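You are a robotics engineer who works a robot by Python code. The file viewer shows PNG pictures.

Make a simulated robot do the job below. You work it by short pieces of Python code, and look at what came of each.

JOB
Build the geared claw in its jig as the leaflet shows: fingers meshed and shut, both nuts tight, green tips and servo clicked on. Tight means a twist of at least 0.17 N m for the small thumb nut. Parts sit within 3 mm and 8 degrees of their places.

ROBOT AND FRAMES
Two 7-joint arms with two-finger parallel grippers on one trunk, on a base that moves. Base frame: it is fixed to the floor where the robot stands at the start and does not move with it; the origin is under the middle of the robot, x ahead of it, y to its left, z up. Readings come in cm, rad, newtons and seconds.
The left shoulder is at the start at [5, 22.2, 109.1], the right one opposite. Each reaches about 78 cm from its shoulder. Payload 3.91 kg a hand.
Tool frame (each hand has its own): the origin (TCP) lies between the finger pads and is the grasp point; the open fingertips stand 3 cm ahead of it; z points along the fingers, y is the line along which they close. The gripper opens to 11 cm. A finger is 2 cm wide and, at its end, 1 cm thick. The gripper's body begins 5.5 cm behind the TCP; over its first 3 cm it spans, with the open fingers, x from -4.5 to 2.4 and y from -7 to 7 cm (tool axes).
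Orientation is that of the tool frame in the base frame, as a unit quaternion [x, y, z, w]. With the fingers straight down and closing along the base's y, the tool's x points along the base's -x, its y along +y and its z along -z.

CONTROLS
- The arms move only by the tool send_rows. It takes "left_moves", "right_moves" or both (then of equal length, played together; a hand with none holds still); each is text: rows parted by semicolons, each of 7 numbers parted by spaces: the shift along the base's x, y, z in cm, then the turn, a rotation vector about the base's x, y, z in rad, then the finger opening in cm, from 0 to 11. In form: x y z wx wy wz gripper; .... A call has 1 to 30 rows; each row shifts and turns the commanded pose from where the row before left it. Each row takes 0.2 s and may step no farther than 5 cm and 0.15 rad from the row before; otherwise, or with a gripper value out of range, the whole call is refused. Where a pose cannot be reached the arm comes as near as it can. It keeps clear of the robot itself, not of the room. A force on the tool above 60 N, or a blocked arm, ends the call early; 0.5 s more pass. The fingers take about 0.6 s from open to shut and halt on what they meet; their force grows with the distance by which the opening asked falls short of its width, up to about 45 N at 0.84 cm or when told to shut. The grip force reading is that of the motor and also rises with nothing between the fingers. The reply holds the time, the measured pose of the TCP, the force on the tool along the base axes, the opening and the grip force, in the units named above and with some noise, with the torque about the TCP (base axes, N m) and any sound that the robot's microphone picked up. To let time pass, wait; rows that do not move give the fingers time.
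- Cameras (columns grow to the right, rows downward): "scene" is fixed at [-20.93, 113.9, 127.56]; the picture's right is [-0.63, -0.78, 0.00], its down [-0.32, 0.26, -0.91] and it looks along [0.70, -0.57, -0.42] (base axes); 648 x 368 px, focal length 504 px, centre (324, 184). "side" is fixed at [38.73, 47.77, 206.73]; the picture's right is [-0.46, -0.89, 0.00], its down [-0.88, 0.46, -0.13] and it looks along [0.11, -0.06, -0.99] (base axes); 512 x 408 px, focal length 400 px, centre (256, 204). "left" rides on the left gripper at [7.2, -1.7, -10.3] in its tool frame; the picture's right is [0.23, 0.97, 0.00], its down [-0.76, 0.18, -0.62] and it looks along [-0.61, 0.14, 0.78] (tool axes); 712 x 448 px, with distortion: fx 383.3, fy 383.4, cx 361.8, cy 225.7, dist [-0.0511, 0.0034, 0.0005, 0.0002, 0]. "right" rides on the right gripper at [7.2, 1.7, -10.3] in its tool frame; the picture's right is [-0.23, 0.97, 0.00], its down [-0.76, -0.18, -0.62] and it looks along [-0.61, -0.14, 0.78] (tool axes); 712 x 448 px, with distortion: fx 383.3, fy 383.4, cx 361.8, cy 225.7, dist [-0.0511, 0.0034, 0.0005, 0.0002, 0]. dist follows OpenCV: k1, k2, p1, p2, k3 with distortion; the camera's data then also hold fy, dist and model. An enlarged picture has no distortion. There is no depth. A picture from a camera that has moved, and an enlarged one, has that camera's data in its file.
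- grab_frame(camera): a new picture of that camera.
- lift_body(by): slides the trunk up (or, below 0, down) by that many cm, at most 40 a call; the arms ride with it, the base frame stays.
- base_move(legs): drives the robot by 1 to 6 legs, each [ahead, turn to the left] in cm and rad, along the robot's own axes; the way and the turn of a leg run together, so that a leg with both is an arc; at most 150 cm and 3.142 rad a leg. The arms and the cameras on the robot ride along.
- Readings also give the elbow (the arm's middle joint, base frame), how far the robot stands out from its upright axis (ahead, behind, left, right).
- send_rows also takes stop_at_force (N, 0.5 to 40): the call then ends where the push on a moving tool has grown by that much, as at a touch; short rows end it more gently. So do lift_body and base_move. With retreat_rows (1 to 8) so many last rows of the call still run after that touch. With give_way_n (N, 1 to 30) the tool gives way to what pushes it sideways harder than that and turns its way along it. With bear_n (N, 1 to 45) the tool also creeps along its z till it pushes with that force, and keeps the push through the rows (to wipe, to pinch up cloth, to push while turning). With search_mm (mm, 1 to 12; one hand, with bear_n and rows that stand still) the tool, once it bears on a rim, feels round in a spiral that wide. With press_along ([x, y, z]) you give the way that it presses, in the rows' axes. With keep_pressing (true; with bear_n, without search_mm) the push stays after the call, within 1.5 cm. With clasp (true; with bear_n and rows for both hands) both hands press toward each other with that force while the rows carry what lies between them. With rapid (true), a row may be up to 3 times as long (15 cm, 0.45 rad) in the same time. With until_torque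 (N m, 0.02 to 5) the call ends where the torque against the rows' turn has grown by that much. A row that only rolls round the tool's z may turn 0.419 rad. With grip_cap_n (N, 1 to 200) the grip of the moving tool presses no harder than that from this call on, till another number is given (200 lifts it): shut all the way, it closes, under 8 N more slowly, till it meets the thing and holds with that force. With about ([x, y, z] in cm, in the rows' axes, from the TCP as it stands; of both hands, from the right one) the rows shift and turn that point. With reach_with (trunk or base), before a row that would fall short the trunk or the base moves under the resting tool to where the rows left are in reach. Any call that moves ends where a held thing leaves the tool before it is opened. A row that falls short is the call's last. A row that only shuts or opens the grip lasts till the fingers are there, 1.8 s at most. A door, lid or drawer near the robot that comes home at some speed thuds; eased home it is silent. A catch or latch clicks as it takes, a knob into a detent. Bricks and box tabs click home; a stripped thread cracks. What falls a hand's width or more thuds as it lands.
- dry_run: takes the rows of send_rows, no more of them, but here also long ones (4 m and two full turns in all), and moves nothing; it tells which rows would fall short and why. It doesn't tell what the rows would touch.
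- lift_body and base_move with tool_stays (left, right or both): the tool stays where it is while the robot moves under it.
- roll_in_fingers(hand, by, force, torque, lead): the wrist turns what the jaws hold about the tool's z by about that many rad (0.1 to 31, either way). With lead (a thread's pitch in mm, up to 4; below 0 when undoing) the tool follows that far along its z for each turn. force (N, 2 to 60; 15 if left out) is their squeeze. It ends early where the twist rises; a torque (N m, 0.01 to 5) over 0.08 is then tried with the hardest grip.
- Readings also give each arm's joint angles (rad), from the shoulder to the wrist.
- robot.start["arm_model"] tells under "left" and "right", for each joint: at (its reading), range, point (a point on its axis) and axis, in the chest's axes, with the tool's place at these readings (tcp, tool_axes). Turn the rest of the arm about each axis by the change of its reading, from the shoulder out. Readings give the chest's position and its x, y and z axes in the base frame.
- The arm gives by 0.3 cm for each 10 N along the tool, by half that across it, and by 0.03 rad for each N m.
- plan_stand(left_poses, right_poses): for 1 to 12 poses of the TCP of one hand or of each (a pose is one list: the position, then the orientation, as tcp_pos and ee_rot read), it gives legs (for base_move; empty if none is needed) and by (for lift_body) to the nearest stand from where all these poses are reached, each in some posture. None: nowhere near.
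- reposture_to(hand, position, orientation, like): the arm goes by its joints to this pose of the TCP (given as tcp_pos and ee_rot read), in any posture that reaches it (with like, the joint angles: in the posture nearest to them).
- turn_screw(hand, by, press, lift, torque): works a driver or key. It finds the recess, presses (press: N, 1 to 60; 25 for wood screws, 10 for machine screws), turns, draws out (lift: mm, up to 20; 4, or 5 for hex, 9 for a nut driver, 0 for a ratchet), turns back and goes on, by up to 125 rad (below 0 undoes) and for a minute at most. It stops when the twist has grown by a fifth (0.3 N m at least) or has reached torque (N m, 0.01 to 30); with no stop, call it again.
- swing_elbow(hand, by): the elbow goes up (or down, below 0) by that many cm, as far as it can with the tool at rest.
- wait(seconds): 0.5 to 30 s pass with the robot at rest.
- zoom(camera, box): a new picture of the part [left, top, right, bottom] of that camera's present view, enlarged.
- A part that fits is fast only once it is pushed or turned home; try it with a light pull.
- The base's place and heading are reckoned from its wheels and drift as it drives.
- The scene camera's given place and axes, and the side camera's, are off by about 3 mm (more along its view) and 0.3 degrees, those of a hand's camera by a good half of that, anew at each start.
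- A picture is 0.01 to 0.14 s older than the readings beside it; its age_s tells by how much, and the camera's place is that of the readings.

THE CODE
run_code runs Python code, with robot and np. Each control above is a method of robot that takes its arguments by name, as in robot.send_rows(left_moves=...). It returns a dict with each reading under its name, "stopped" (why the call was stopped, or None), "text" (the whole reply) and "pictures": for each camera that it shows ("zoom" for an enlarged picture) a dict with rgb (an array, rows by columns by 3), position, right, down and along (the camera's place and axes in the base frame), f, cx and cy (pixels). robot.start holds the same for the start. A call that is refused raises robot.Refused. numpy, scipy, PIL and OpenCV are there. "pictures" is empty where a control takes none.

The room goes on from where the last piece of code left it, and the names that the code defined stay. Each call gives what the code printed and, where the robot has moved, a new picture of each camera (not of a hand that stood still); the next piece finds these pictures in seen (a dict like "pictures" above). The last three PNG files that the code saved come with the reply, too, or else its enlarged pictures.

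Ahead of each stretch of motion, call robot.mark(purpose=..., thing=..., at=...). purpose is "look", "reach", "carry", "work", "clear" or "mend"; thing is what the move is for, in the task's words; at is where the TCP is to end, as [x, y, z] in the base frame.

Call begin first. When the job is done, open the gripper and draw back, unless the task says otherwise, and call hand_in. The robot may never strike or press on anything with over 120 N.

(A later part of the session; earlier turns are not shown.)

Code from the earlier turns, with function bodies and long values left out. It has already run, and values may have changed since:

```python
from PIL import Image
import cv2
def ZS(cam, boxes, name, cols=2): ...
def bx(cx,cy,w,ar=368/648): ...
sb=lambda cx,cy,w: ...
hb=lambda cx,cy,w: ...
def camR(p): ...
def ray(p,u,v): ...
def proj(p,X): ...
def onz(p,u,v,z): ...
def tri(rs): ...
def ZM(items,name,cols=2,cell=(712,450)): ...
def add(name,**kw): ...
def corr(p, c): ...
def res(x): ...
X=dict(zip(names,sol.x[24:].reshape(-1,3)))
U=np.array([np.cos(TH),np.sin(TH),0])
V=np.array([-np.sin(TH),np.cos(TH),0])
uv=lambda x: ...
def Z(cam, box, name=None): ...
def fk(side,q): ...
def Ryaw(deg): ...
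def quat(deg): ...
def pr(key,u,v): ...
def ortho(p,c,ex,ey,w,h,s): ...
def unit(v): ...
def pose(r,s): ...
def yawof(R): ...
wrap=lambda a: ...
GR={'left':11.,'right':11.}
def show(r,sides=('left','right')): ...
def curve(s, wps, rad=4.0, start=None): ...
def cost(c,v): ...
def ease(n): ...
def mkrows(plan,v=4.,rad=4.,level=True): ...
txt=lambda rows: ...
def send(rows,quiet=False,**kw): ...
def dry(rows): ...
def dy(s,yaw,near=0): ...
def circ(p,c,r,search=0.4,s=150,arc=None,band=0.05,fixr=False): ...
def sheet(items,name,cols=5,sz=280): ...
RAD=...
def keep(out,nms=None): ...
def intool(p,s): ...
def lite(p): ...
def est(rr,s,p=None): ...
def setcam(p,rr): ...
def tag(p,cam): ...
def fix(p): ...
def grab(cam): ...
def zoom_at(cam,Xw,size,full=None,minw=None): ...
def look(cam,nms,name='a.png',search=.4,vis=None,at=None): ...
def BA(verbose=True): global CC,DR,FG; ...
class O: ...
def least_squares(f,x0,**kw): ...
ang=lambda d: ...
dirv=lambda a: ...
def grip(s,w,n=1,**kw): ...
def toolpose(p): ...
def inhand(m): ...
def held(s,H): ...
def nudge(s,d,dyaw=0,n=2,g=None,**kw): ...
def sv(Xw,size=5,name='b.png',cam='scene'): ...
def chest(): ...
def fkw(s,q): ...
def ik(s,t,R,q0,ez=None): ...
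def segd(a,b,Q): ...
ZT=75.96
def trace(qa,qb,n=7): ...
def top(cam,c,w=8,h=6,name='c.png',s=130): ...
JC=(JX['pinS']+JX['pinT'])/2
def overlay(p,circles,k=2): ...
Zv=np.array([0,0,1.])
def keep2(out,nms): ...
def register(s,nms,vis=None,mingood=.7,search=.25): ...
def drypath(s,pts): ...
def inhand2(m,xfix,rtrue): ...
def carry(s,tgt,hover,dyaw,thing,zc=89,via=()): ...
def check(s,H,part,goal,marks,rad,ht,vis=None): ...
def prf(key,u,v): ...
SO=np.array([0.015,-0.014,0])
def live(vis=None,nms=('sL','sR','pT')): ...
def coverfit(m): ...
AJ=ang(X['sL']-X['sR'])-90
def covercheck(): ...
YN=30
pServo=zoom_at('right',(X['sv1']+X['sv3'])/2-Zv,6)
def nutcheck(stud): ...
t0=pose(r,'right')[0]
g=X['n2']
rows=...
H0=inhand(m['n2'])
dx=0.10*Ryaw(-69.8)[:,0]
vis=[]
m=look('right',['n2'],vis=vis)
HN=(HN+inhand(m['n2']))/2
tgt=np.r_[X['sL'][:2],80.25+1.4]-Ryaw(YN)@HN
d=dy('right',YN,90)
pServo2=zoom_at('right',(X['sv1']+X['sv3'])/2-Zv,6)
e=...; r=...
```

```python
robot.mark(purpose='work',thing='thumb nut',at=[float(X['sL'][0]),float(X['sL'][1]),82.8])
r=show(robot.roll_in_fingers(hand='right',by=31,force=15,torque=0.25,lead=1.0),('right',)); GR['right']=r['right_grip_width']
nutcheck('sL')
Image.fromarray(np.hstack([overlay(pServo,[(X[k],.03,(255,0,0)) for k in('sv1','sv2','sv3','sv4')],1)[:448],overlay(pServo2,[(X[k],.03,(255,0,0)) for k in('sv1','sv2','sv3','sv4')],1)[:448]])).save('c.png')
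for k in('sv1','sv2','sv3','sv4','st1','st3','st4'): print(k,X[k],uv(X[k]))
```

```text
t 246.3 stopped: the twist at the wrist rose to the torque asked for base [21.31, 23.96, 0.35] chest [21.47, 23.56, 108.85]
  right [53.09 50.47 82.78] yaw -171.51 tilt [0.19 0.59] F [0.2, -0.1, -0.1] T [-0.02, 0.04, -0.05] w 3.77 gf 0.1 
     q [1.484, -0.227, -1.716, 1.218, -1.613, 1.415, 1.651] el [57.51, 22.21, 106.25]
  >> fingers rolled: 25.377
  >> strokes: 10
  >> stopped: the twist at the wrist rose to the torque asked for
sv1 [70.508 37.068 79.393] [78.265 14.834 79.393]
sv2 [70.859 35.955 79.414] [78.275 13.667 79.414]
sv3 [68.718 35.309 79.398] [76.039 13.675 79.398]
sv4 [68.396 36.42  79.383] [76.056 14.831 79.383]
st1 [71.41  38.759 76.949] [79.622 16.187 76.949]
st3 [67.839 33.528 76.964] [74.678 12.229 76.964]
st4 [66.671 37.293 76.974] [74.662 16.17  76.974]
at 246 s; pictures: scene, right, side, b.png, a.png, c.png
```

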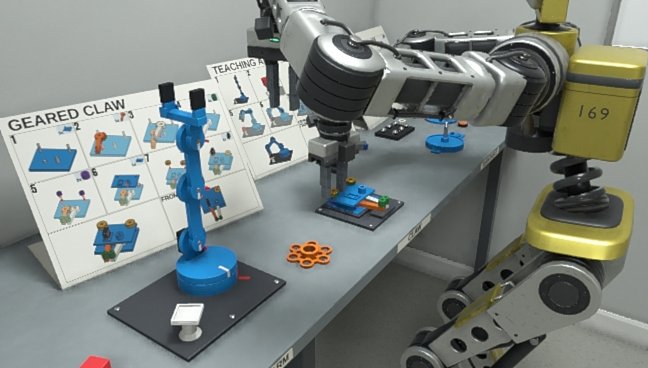

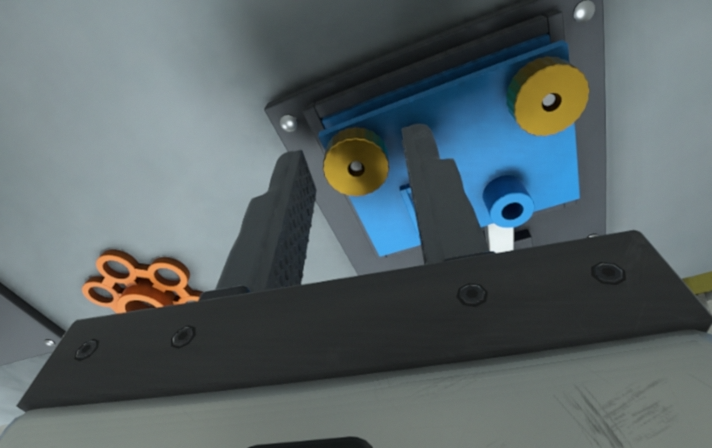

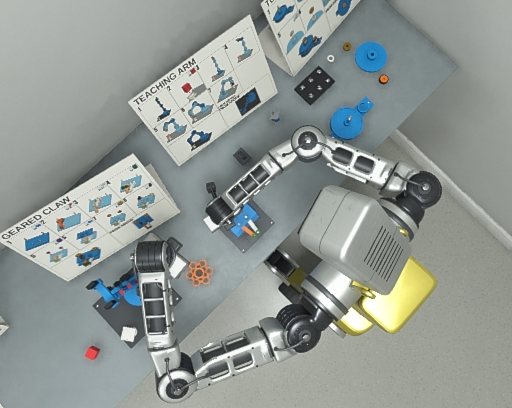

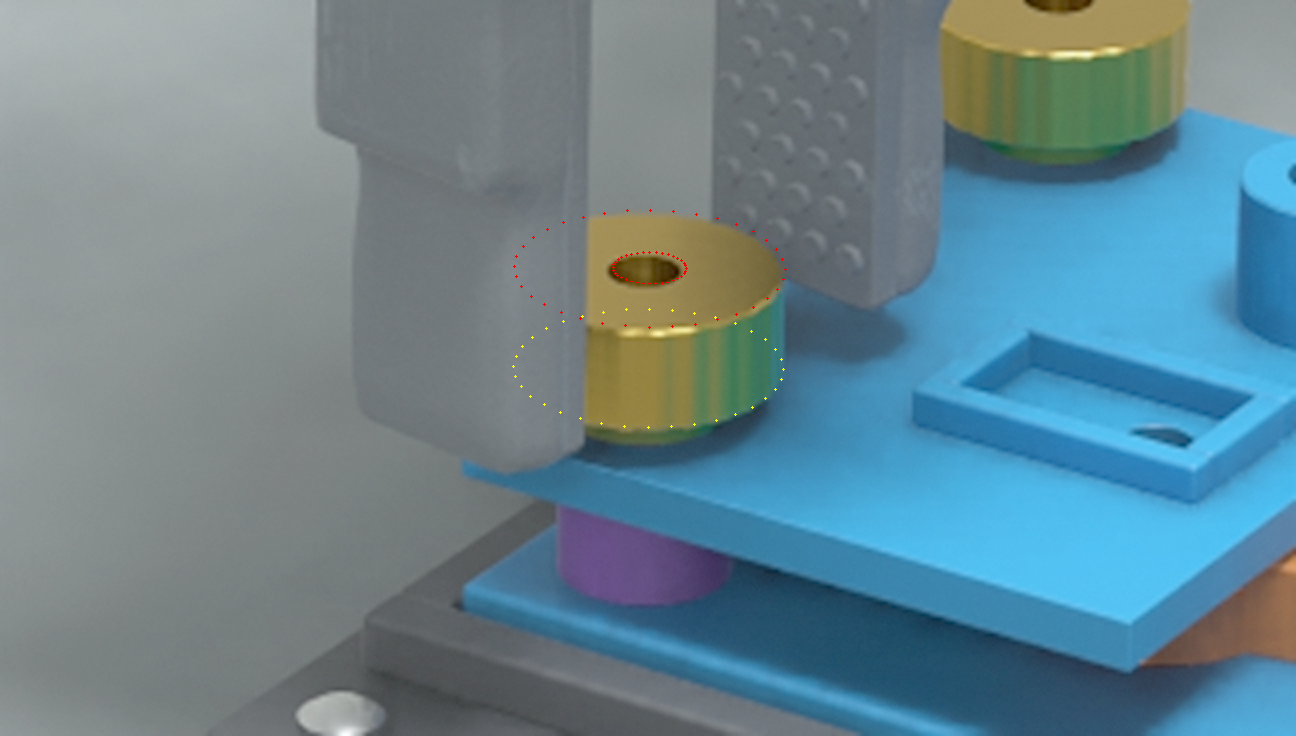

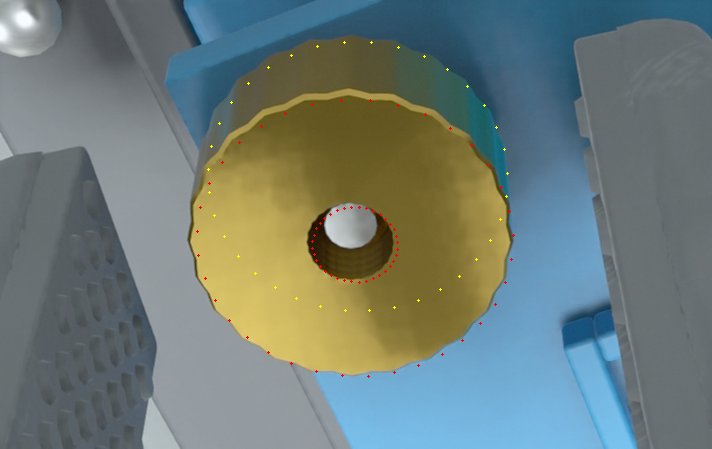

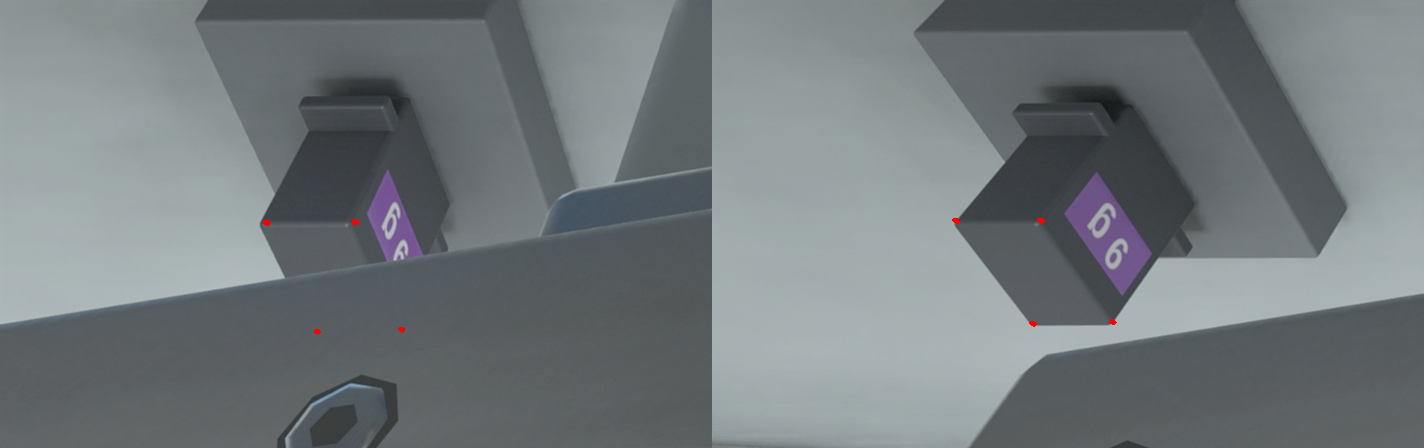

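```python
sif=fix(grab('side')); print([uv(onz(sif,*px,ZT)) for px in[(178,166),(277,99)]])
SVC=np.mean([X[k] for k in('sv1','sv2','sv3','sv4')],0); ASV=ang(X['sv1']+X['sv2']-X['sv3']-X['sv4']); print(SVC,ASV)
t0=pose(r,'right')[0]; g=SVC; d=dy('right',AJ+180.3)
rows=mkrows({'right':[(t0[0],t0[1],89,0,3.8),(g[0],g[1],89,d,3),(g[0],g[1],81.45,d,3)]},v=3,rad=3); dry(rows)
robot.mark(purpose='reach',thing='servo',at=[float(g[0]),float(g[1]),81.45])
r=send(rows)
vis=[]; live(vis,('sL','sR','oT','wT'))
pS0=top('right',SVC,4,5,'a.png',170); t,R=toolpose(pS0); print('servo top in hand',R.T@(SVC-t))
p=top('side',np.r_[(JC-1.0*U)[:2],79.5],11,14,'b.png',65)
```

```text
[array([89.92, 31.79, 75.96]), array([83.465, -8.393, 75.96 ])]
[69.62  36.188 79.397] 16.92405865948669
14 rows: every row is in reach
t 249.5 stopped: None base [21.3, 23.96, 0.35] chest [21.47, 23.55, 108.85]
  right [69.45 36.26 81.56] yaw -162.98 tilt [ 0.03 -0.23] F [-0.1, -0.5, -0.5] T [0.04, 0.02, 0.03] w 3.16 gf 0.0 
     q [1.47, 0.267, -1.7, 1.321, -1.628, 1.4, 1.112] el [62.78, 8.51, 105.6]
  >> right joints allow a turn about the tool's z of: [1.92, -4.014]
side sL [53.161 50.536 80.249] d [0.041 0.046] r 0.231 good 1.00
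side sR [55.312 43.656 80.244] d [0.048 0.048] r 0.231 good 0.97
side oT [44.123 44.68  80.06 ] d [ 0.094 -0.111] r 0.308 good 0.83
side wT [44.583 43.178 80.06 ] d [ 0.076 -0.048] r 0.323 good 0.77
servo top in hand [0.089 0.059 2.171]
at 250 s; pictures: scene, right, side, a.png, b.png
```

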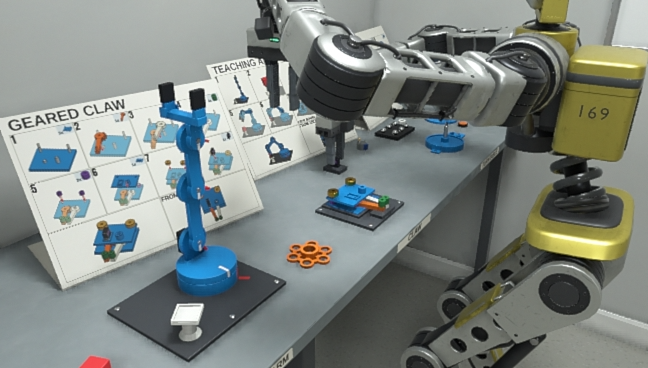

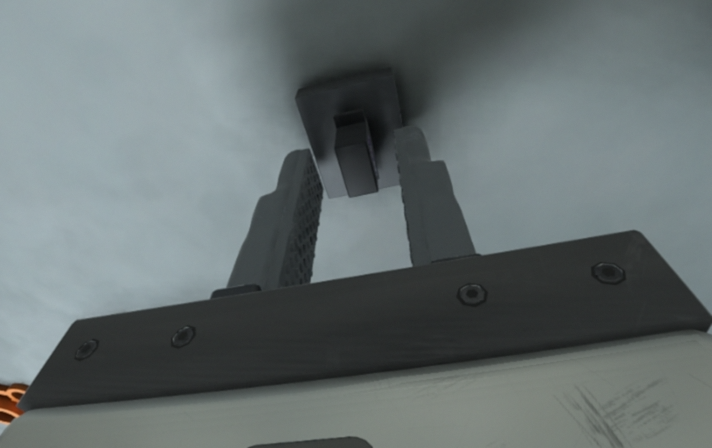

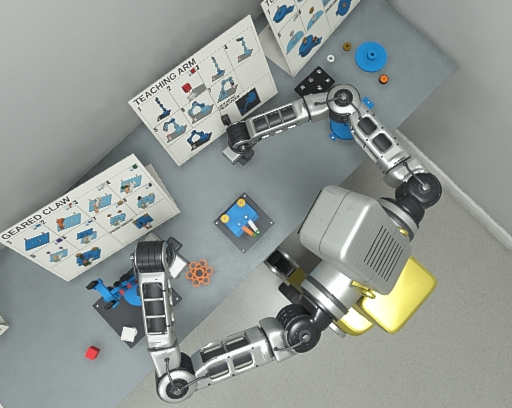

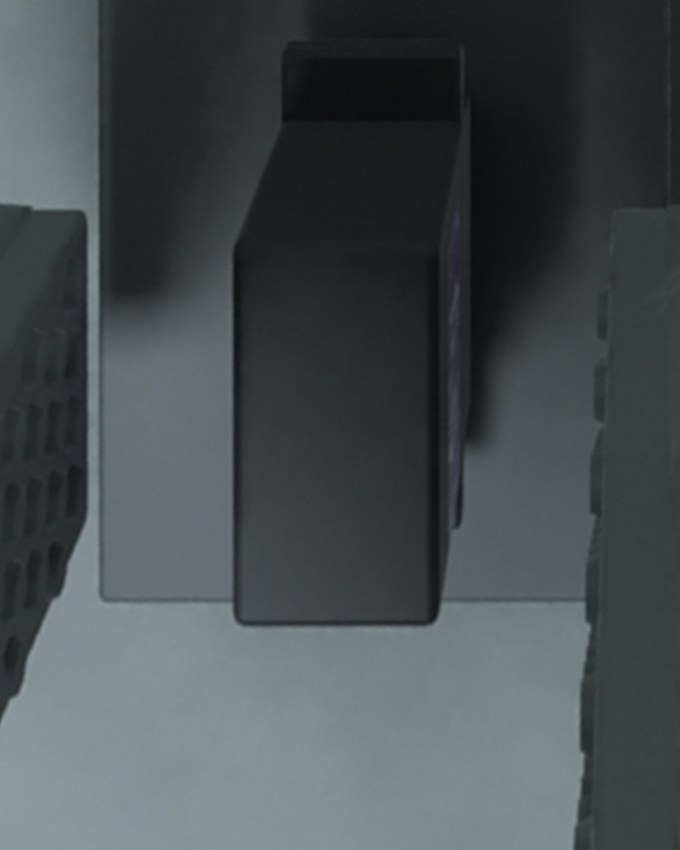

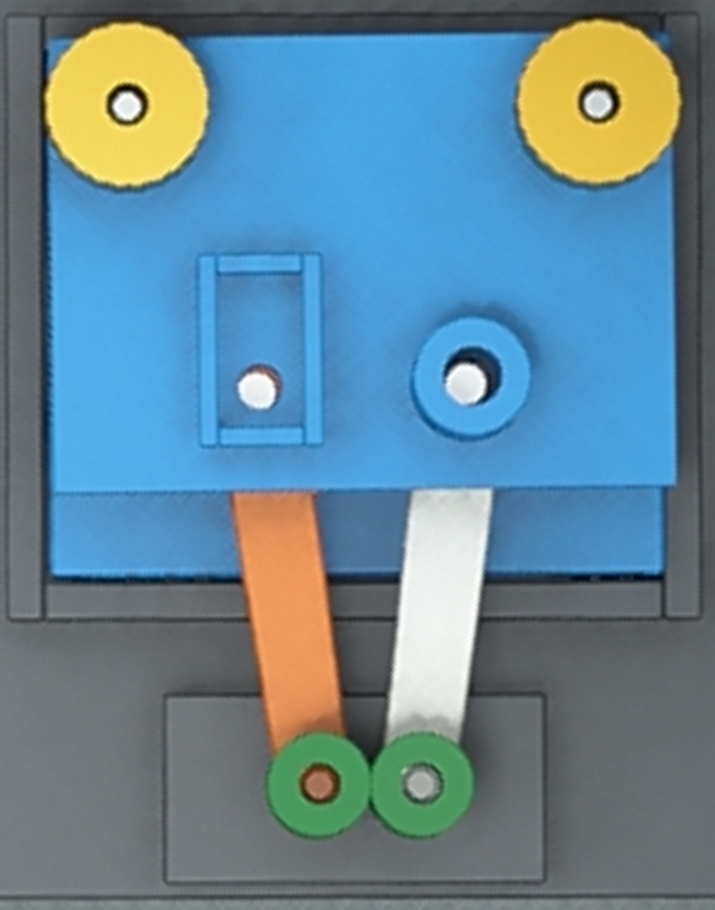

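```python
AJ=ang(X['sL']-X['sR'])-90
SEAT=np.r_[(JC+0.615*U+1.477*V+SO)[:2],79.16]; print(AJ,SEAT)
HV=R.T@(SVC-t); YV=17.4+180
r=grip('right',0)
pS1=top('right',SVC,4,5,'c.png',170)
tgt=SEAT+2.45*Zv-Ryaw(YV)@(HV*[1,0,1])
r=carry('right',tgt,2.2,dy('right',YV),'servo',zc=89.5)
X['nR']=np.r_[X['sR'][:2],80.53]; X['nL']=np.r_[X['sL'][:2],80.53]; RAD['nL']=RAD['nR']=.334
X['cB']=np.r_[((X['sL']+X['sR'])/2-4.2*dirv(AJ)-1.6*dirv(AJ+90))[:2],80.55]
vis=[]; register('right',['nL','nR'],vis); look('right',['cB'],vis=vis); sheet(vis,'c.png')
def boxov(p,items,k=2):
    im=overlay(p,[],k); q=fix(p)
    for c,a,L,W,col in items:
        pts=[proj(q,c+sx*L/2*dirv(a)+sy*W/2*dirv(a+90))*k-.5 for sx,sy in[(1,1),(1,-1),(-1,-1),(-1,1)]]
        cv2.polylines(im,[np.int32(np.round(pts))],True,col,1)
    return im
def servocheck():
    t,R=toolpose(grab('right')); h=t+R@(HV*[1,0,1]); a=yawof(R); print('servo top',h,'err',SEAT-h,'yaw',wrap(a-180))
    it=[(h,a,2.26,1.2,(255,0,0)),(h-2.45*Zv,a,2.26,1.2,(255,255,0)),(SEAT+.33*Zv,17.4,2.96,1.9,(0,255,0))]
    Image.fromarray(boxov(zoom_at('right',h-2*Zv,5),it)).save('a.png'); Image.fromarray(boxov(zoom_at('scene',h-2.4*Zv,3,minw=60),it)).save('b.png'); return h
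h=servocheck()
```

```text
17.358269496623947 [50.282 47.462 79.16 ]
t 250.1 stopped: None base [21.3, 23.96, 0.35] chest [21.47, 23.56, 108.85]
  right [69.45 36.28 81.57] yaw -162.98 tilt [ 0.03 -0.23] F [-0.3, -0.6, 0.2] T [-0.02, 0.02, 0.0] w 1.1 gf 45.3 
     q [1.471, 0.267, -1.7, 1.321, -1.628, 1.4, 1.112] el [62.78, 8.51, 105.6]
  >> right joints allow a turn about the tool's z of: [1.92, -4.014]
10 rows: every row is in reach
t 252.6 stopped: None base [21.3, 23.96, 0.35] chest [21.47, 23.55, 108.85]
  right [50.47 47.44 85.93] yaw -162.39 tilt [-0.24  0.08] F [-0.1, 0.2, -0.3] T [-0.02, -0.01, -0.01] w 1.1 gf 45.2 
     q [1.538, -0.138, -1.667, 1.457, -1.59, 1.473, 1.635] el [59.11, 20.0, 107.6]
  >> right joints allow a turn about the tool's z of: [1.571, -4.538]
right nL [53.171 50.554 80.53 ] d [-0.005  0.032] r 0.335 good 0.97
right nR [55.315 43.673 80.53 ] d [-0.012  0.031] r 0.335 good 1.00
registered on ['nL', 'nR'] [ 0.029 -0.004 -0.005] [ 0.1  0.2  0.  -0.2]
right cB [50.771 44.27  80.55 ] d [ 0.051 -0.032] r 0.453 good 1.00
servo top [50.575 47.454 83.799] err [-0.293  0.008 -4.639] yaw 17.61345576639883
at 253 s; pictures: scene, right, side, c.png, a.png, b.png
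```

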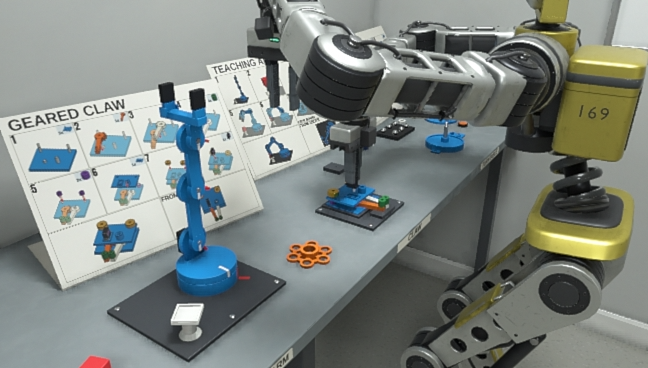

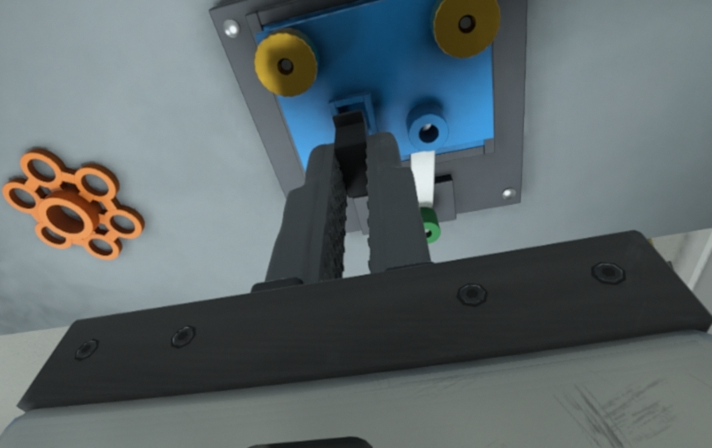

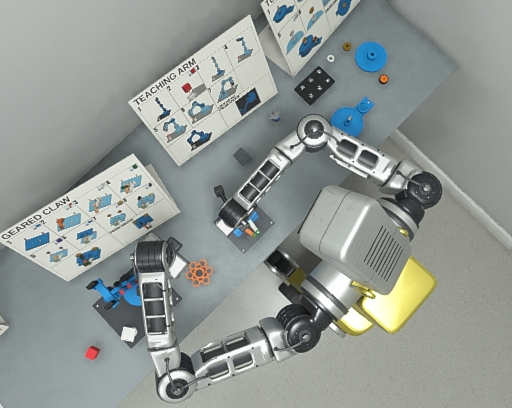

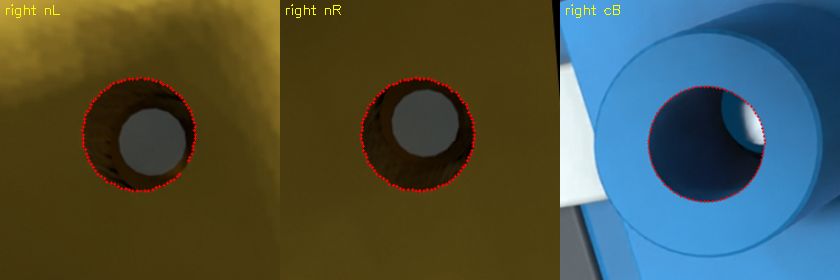

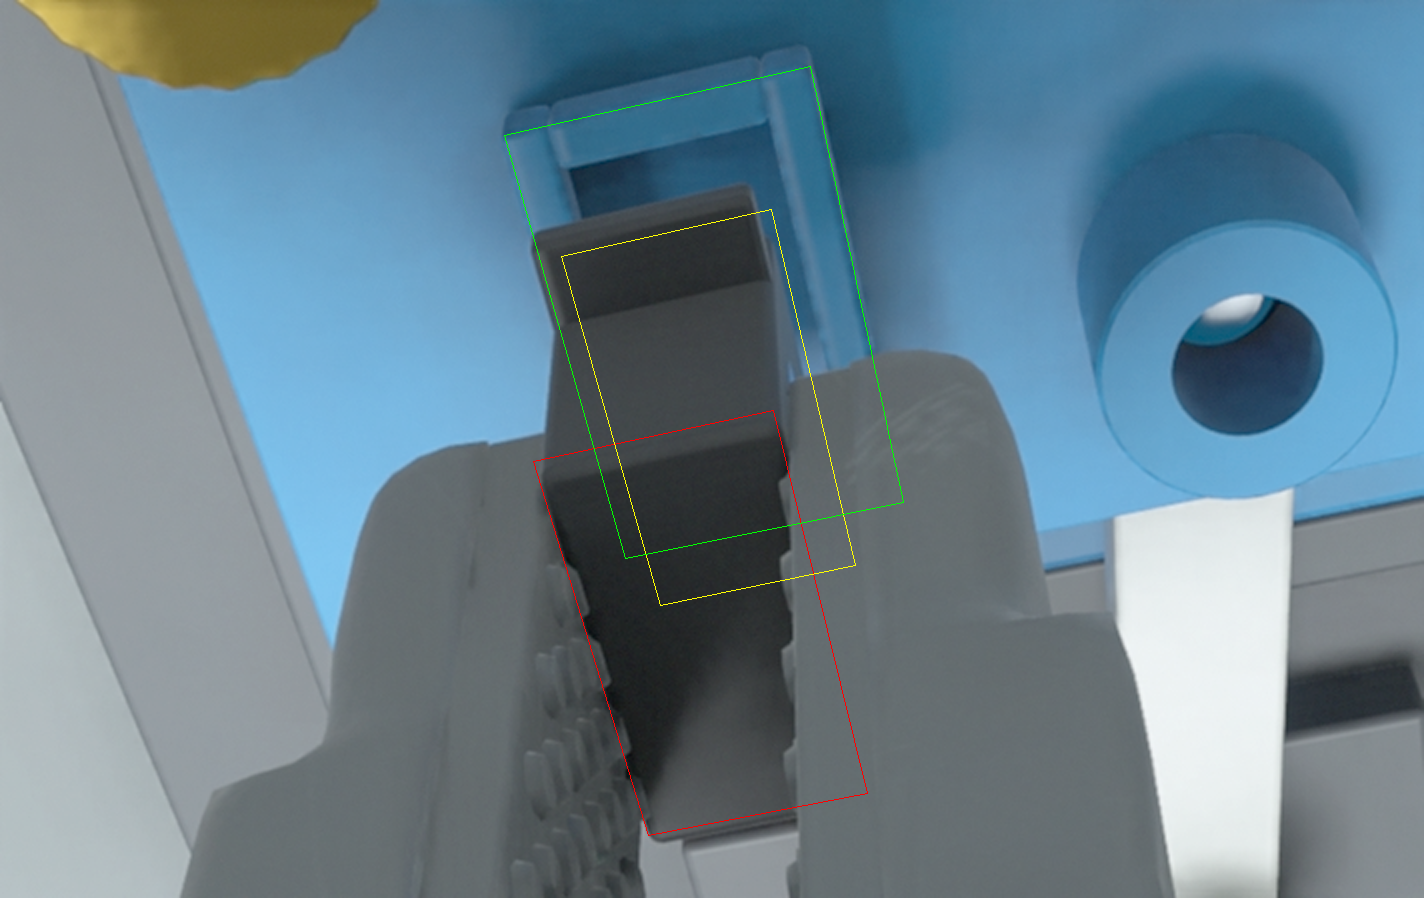

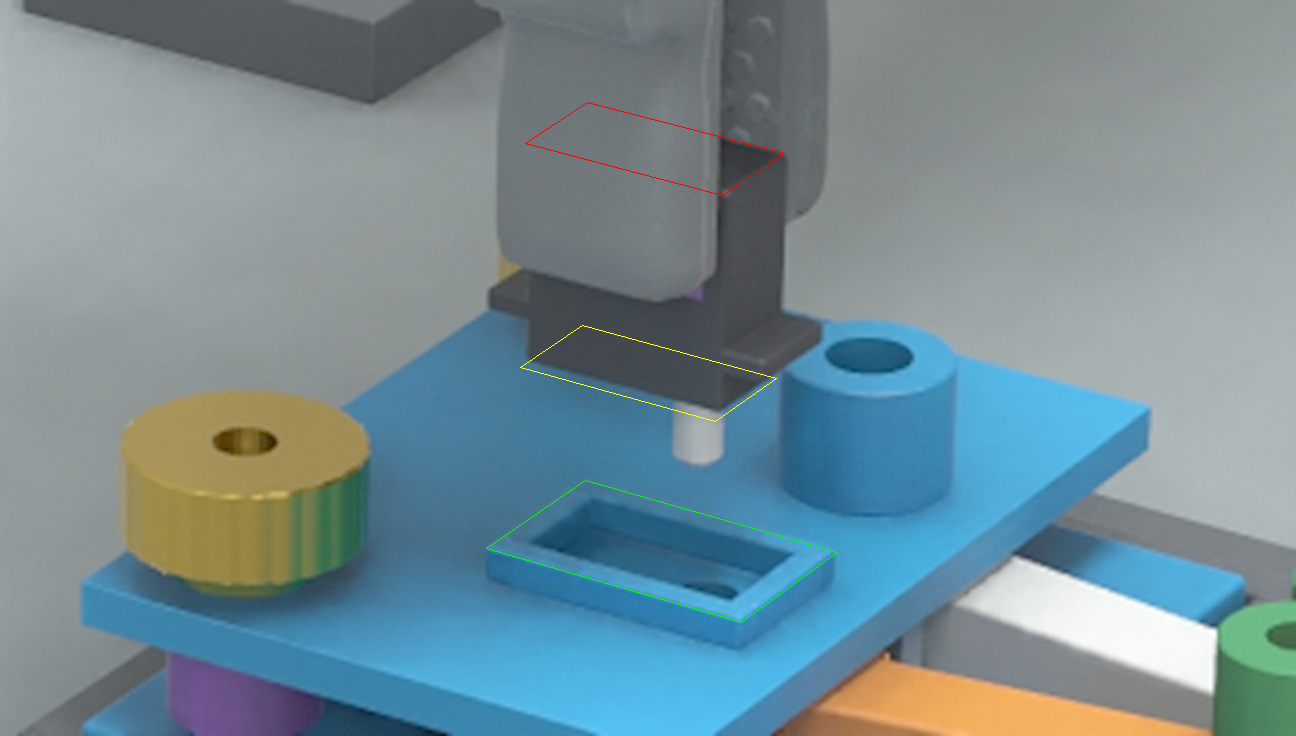

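```python
HV[0]=0.04
e=SEAT-held('right',HV*[1,0,1])
r=nudge('right',[e[0]*.9,e[1]*.9,-1.05],n=3)
register('right',['nL','nR'],[]); h=servocheck()
```

```text
t 253.6 stopped: None base [21.3, 23.96, 0.35] chest [21.46, 23.56, 108.85]
  right [50.05 47.49 84.89] yaw -162.39 tilt [-0.11 -0.02] F [0.2, -0.4, -0.4] T [0.0, -0.02, -0.03] w 1.1 gf 45.0 
     q [1.52, -0.145, -1.686, 1.457, -1.606, 1.457, 1.644] el [59.29, 19.84, 107.57]
  >> right joints allow a turn about the tool's z of: [1.396, -4.538]
right nL [53.134 50.586 80.53 ] d [-0.042  0.064] r 0.336 good 1.00
right nR [55.28  43.688 80.53 ] d [-0.047  0.045] r 0.336 good 1.00
registered on ['nL', 'nR'] [ 0.054 -0.04  -0.001] [ 0.3  0.2 -0.1 -0.4]
servo top [50.176 47.427 82.69 ] err [ 0.106  0.035 -3.53 ] yaw 17.642975776821686
at 254 s; pictures: scene, right, side, a.png, b.png
```

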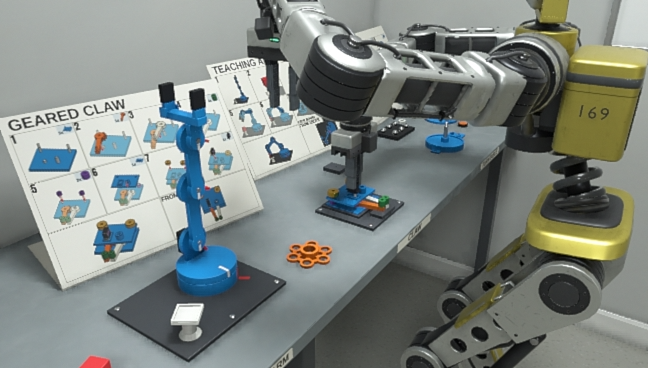

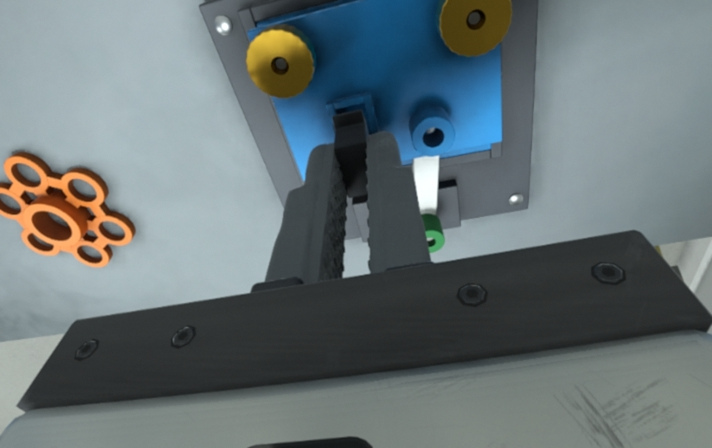

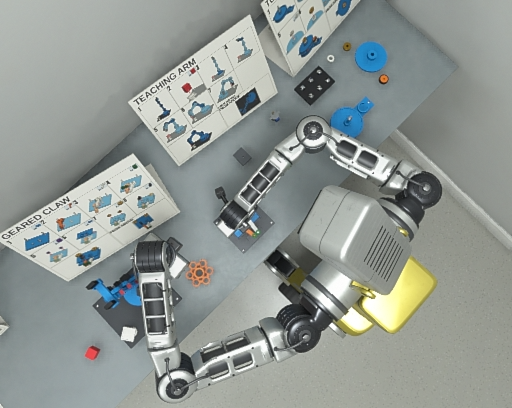

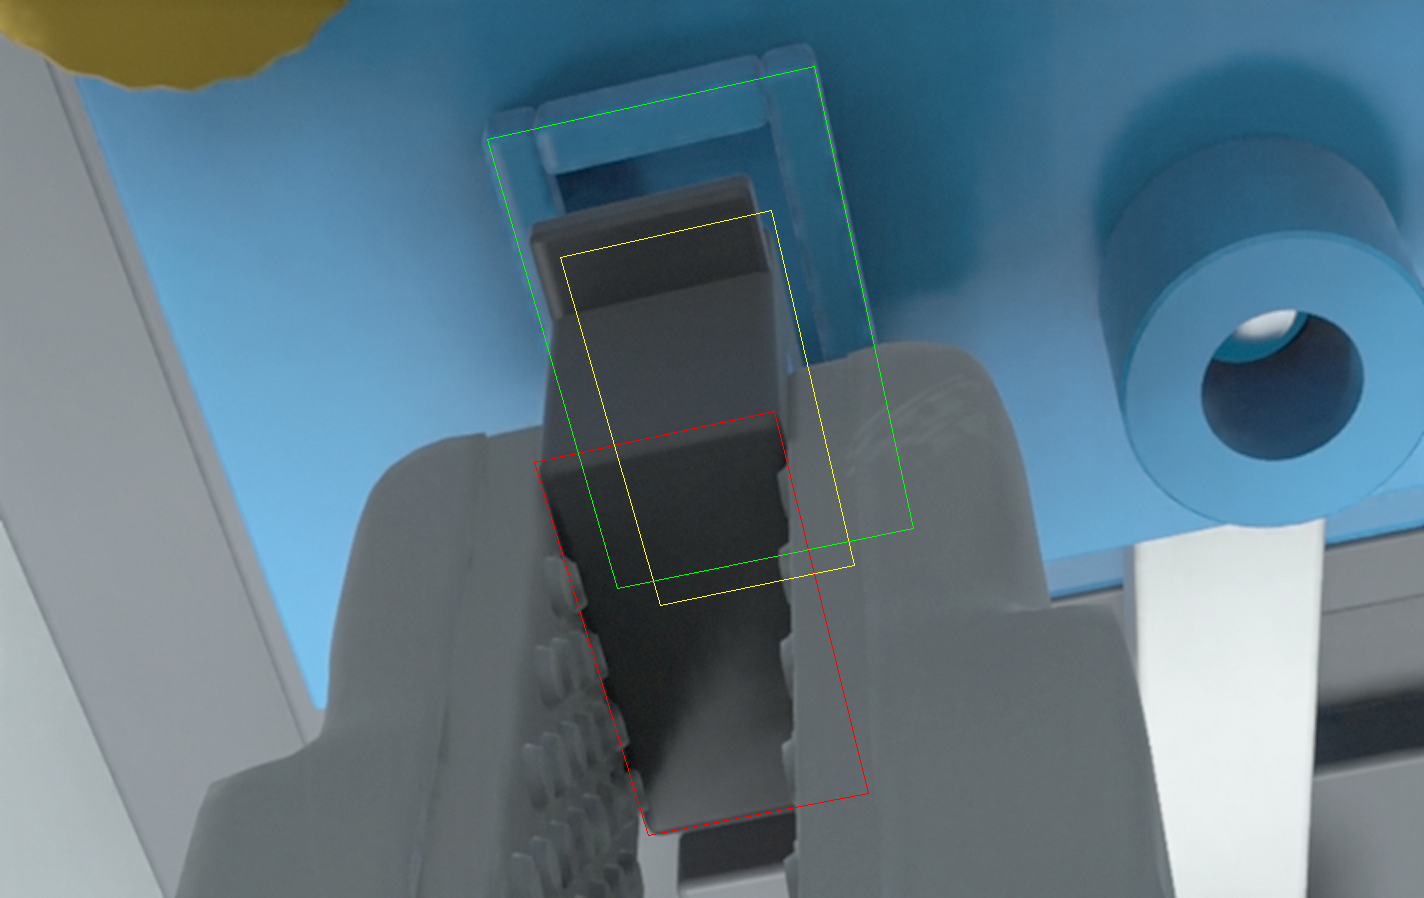

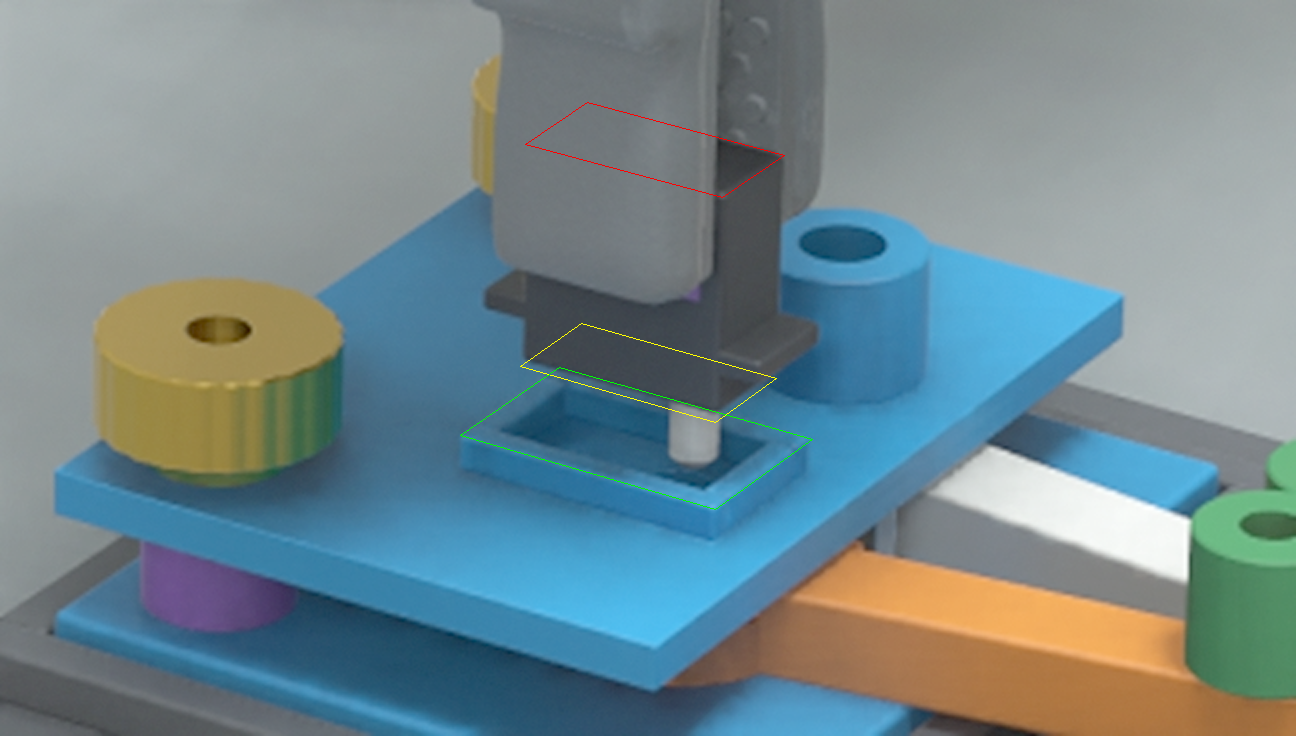

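```python
r=send({'right':[[.075,.025,-0.1,0,0,0,0],[0,0,-0.2,0,0,0,0],[0,0,-0.2,0,0,0,0]]},stop_at_force=4)
register('right',['nL','nR'],[]); h=servocheck()
```

```text
t 254.6 stopped: None base [21.3, 23.96, 0.35] chest [21.47, 23.56, 108.85]
  right [50.29 47.48 84.43] yaw -162.39 tilt [-0.24  0.08] F [0.2, -0.4, 0.3] T [0.0, 0.0, -0.01] w 1.1 gf 45.0 
     q [1.511, -0.143, -1.695, 1.452, -1.613, 1.449, 1.641] el [59.01, 20.14, 106.98]
  >> right joints allow a turn about the tool's z of: [1.396, -4.538]
right nL [53.204 50.564 80.53 ] d [0.028 0.042] r 0.336 good 0.91
right nR [55.354 43.66  80.53 ] d [0.027 0.018] r 0.336 good 1.00
registered on ['nL', 'nR'] [0.026 0.008 0.046] [ 0.4  0.2 -0.3 -0.2]
servo top [50.318 47.42  82.164] err [-0.036  0.042 -3.004] yaw 17.60561857280328
at 255 s; pictures: scene, right, side, a.png, b.png
```

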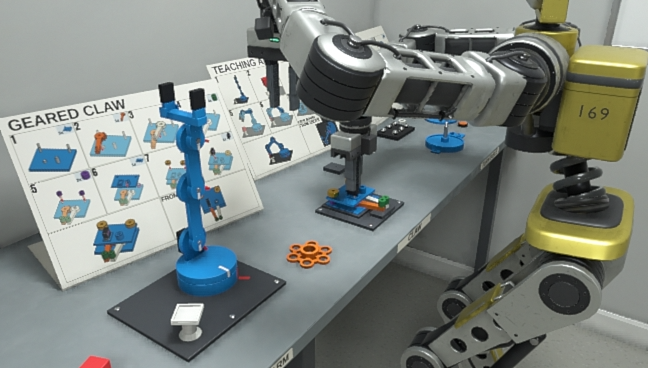

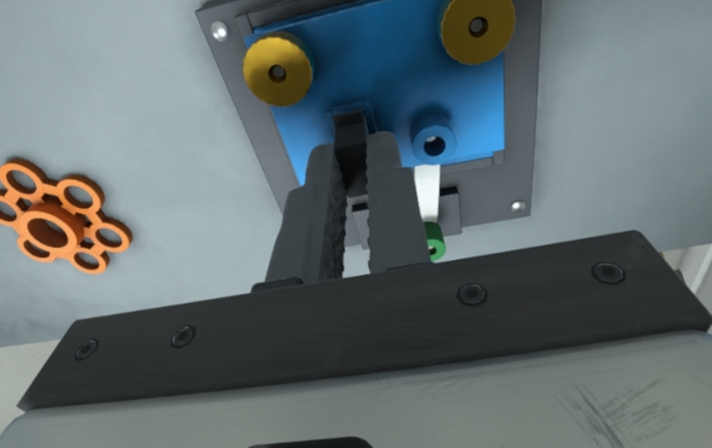

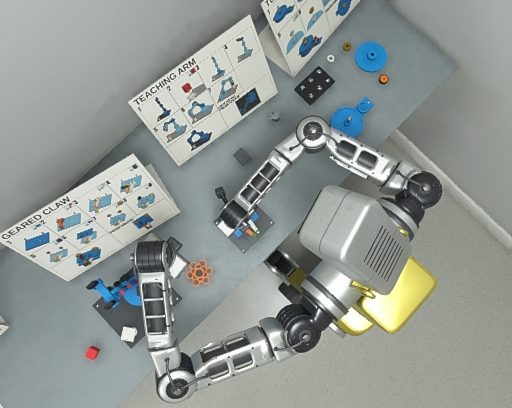

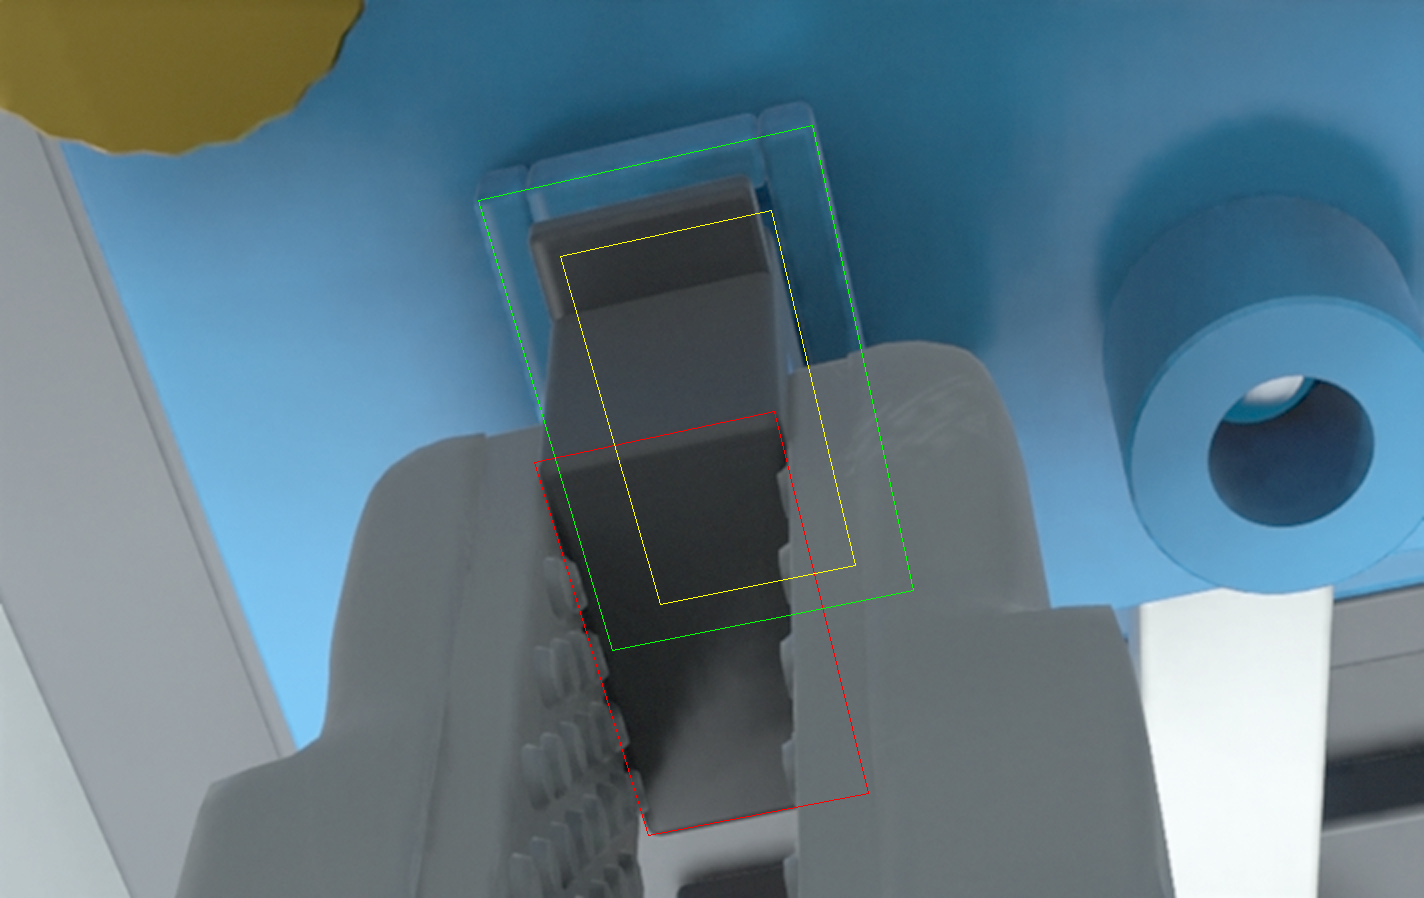

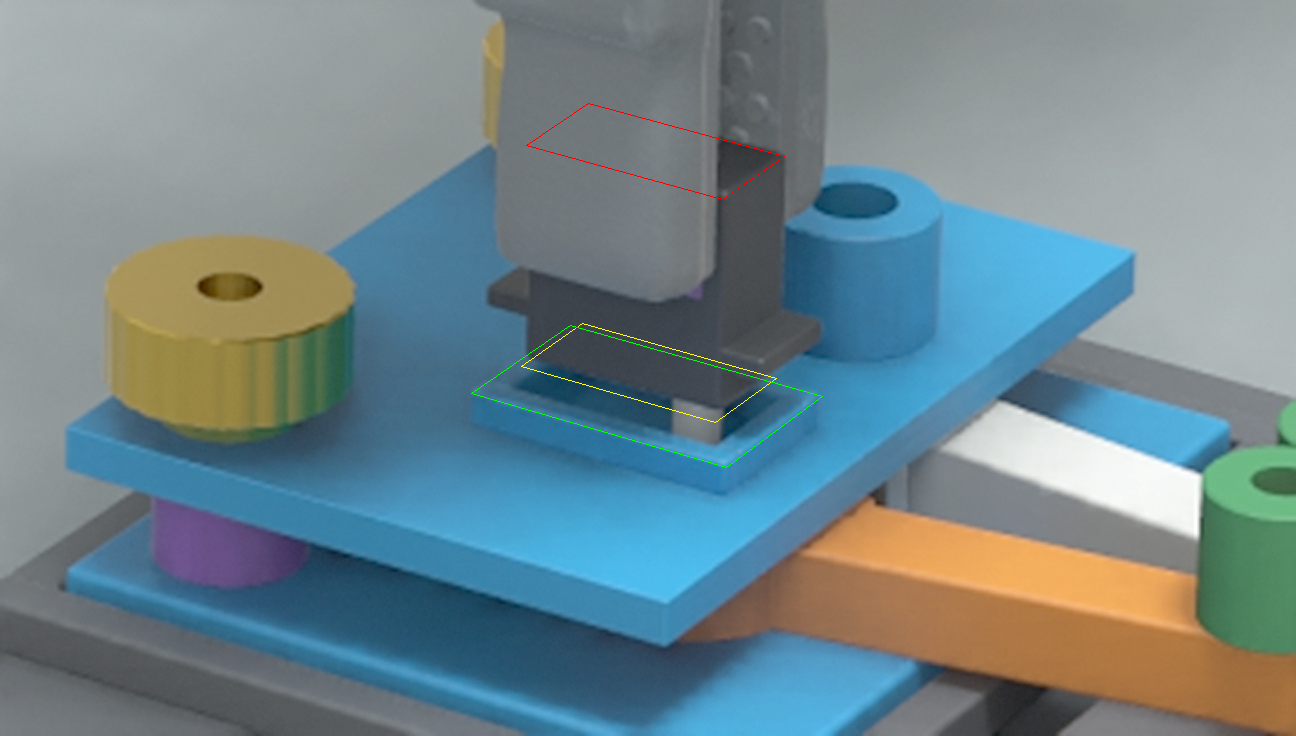

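```python
robot.mark(purpose='work',thing='servo',at=[50.25,47.46,83.72])
r=send({'right':[[-.015,.035,-0.1,0,0,0,0]]+[[0,0,-0.15,0,0,0,0]]*7},stop_at_force=22)
register('right',['nL','nR'],[]); h=servocheck()
```

```text
t 256.4 stopped: None base [21.31, 23.95, 0.35] chest [21.43, 23.53, 108.86]
  right [50.32 47.57 83.56] yaw -162.39 tilt [-0.11 -0.02] F [-0.7, -0.2, 11.2] T [-0.17, 0.01, 0.0] w 1.1 gf 45.1 
     q [1.499, -0.148, -1.705, 1.442, -1.623, 1.44, 1.637] el [59.07, 19.99, 106.51]
  >> right joints allow a turn about the tool's z of: [1.396, -4.538]
  >> heard: snap
right nL [53.2   50.562 80.53 ] d [0.024 0.04 ] r 0.334 good 0.90
right nR [55.343 43.703 80.53 ] d [0.017 0.061] r 0.334 good 1.00
registered on ['nL', 'nR'] [ 0.044  0.031 -0.017] [-0.1  0.1  0.2  0. ]
servo top [50.329 47.458 81.494] err [-0.047  0.004 -2.334] yaw 17.61115251518663
at 256 s; pictures: scene, right, side, a.png, b.png
```

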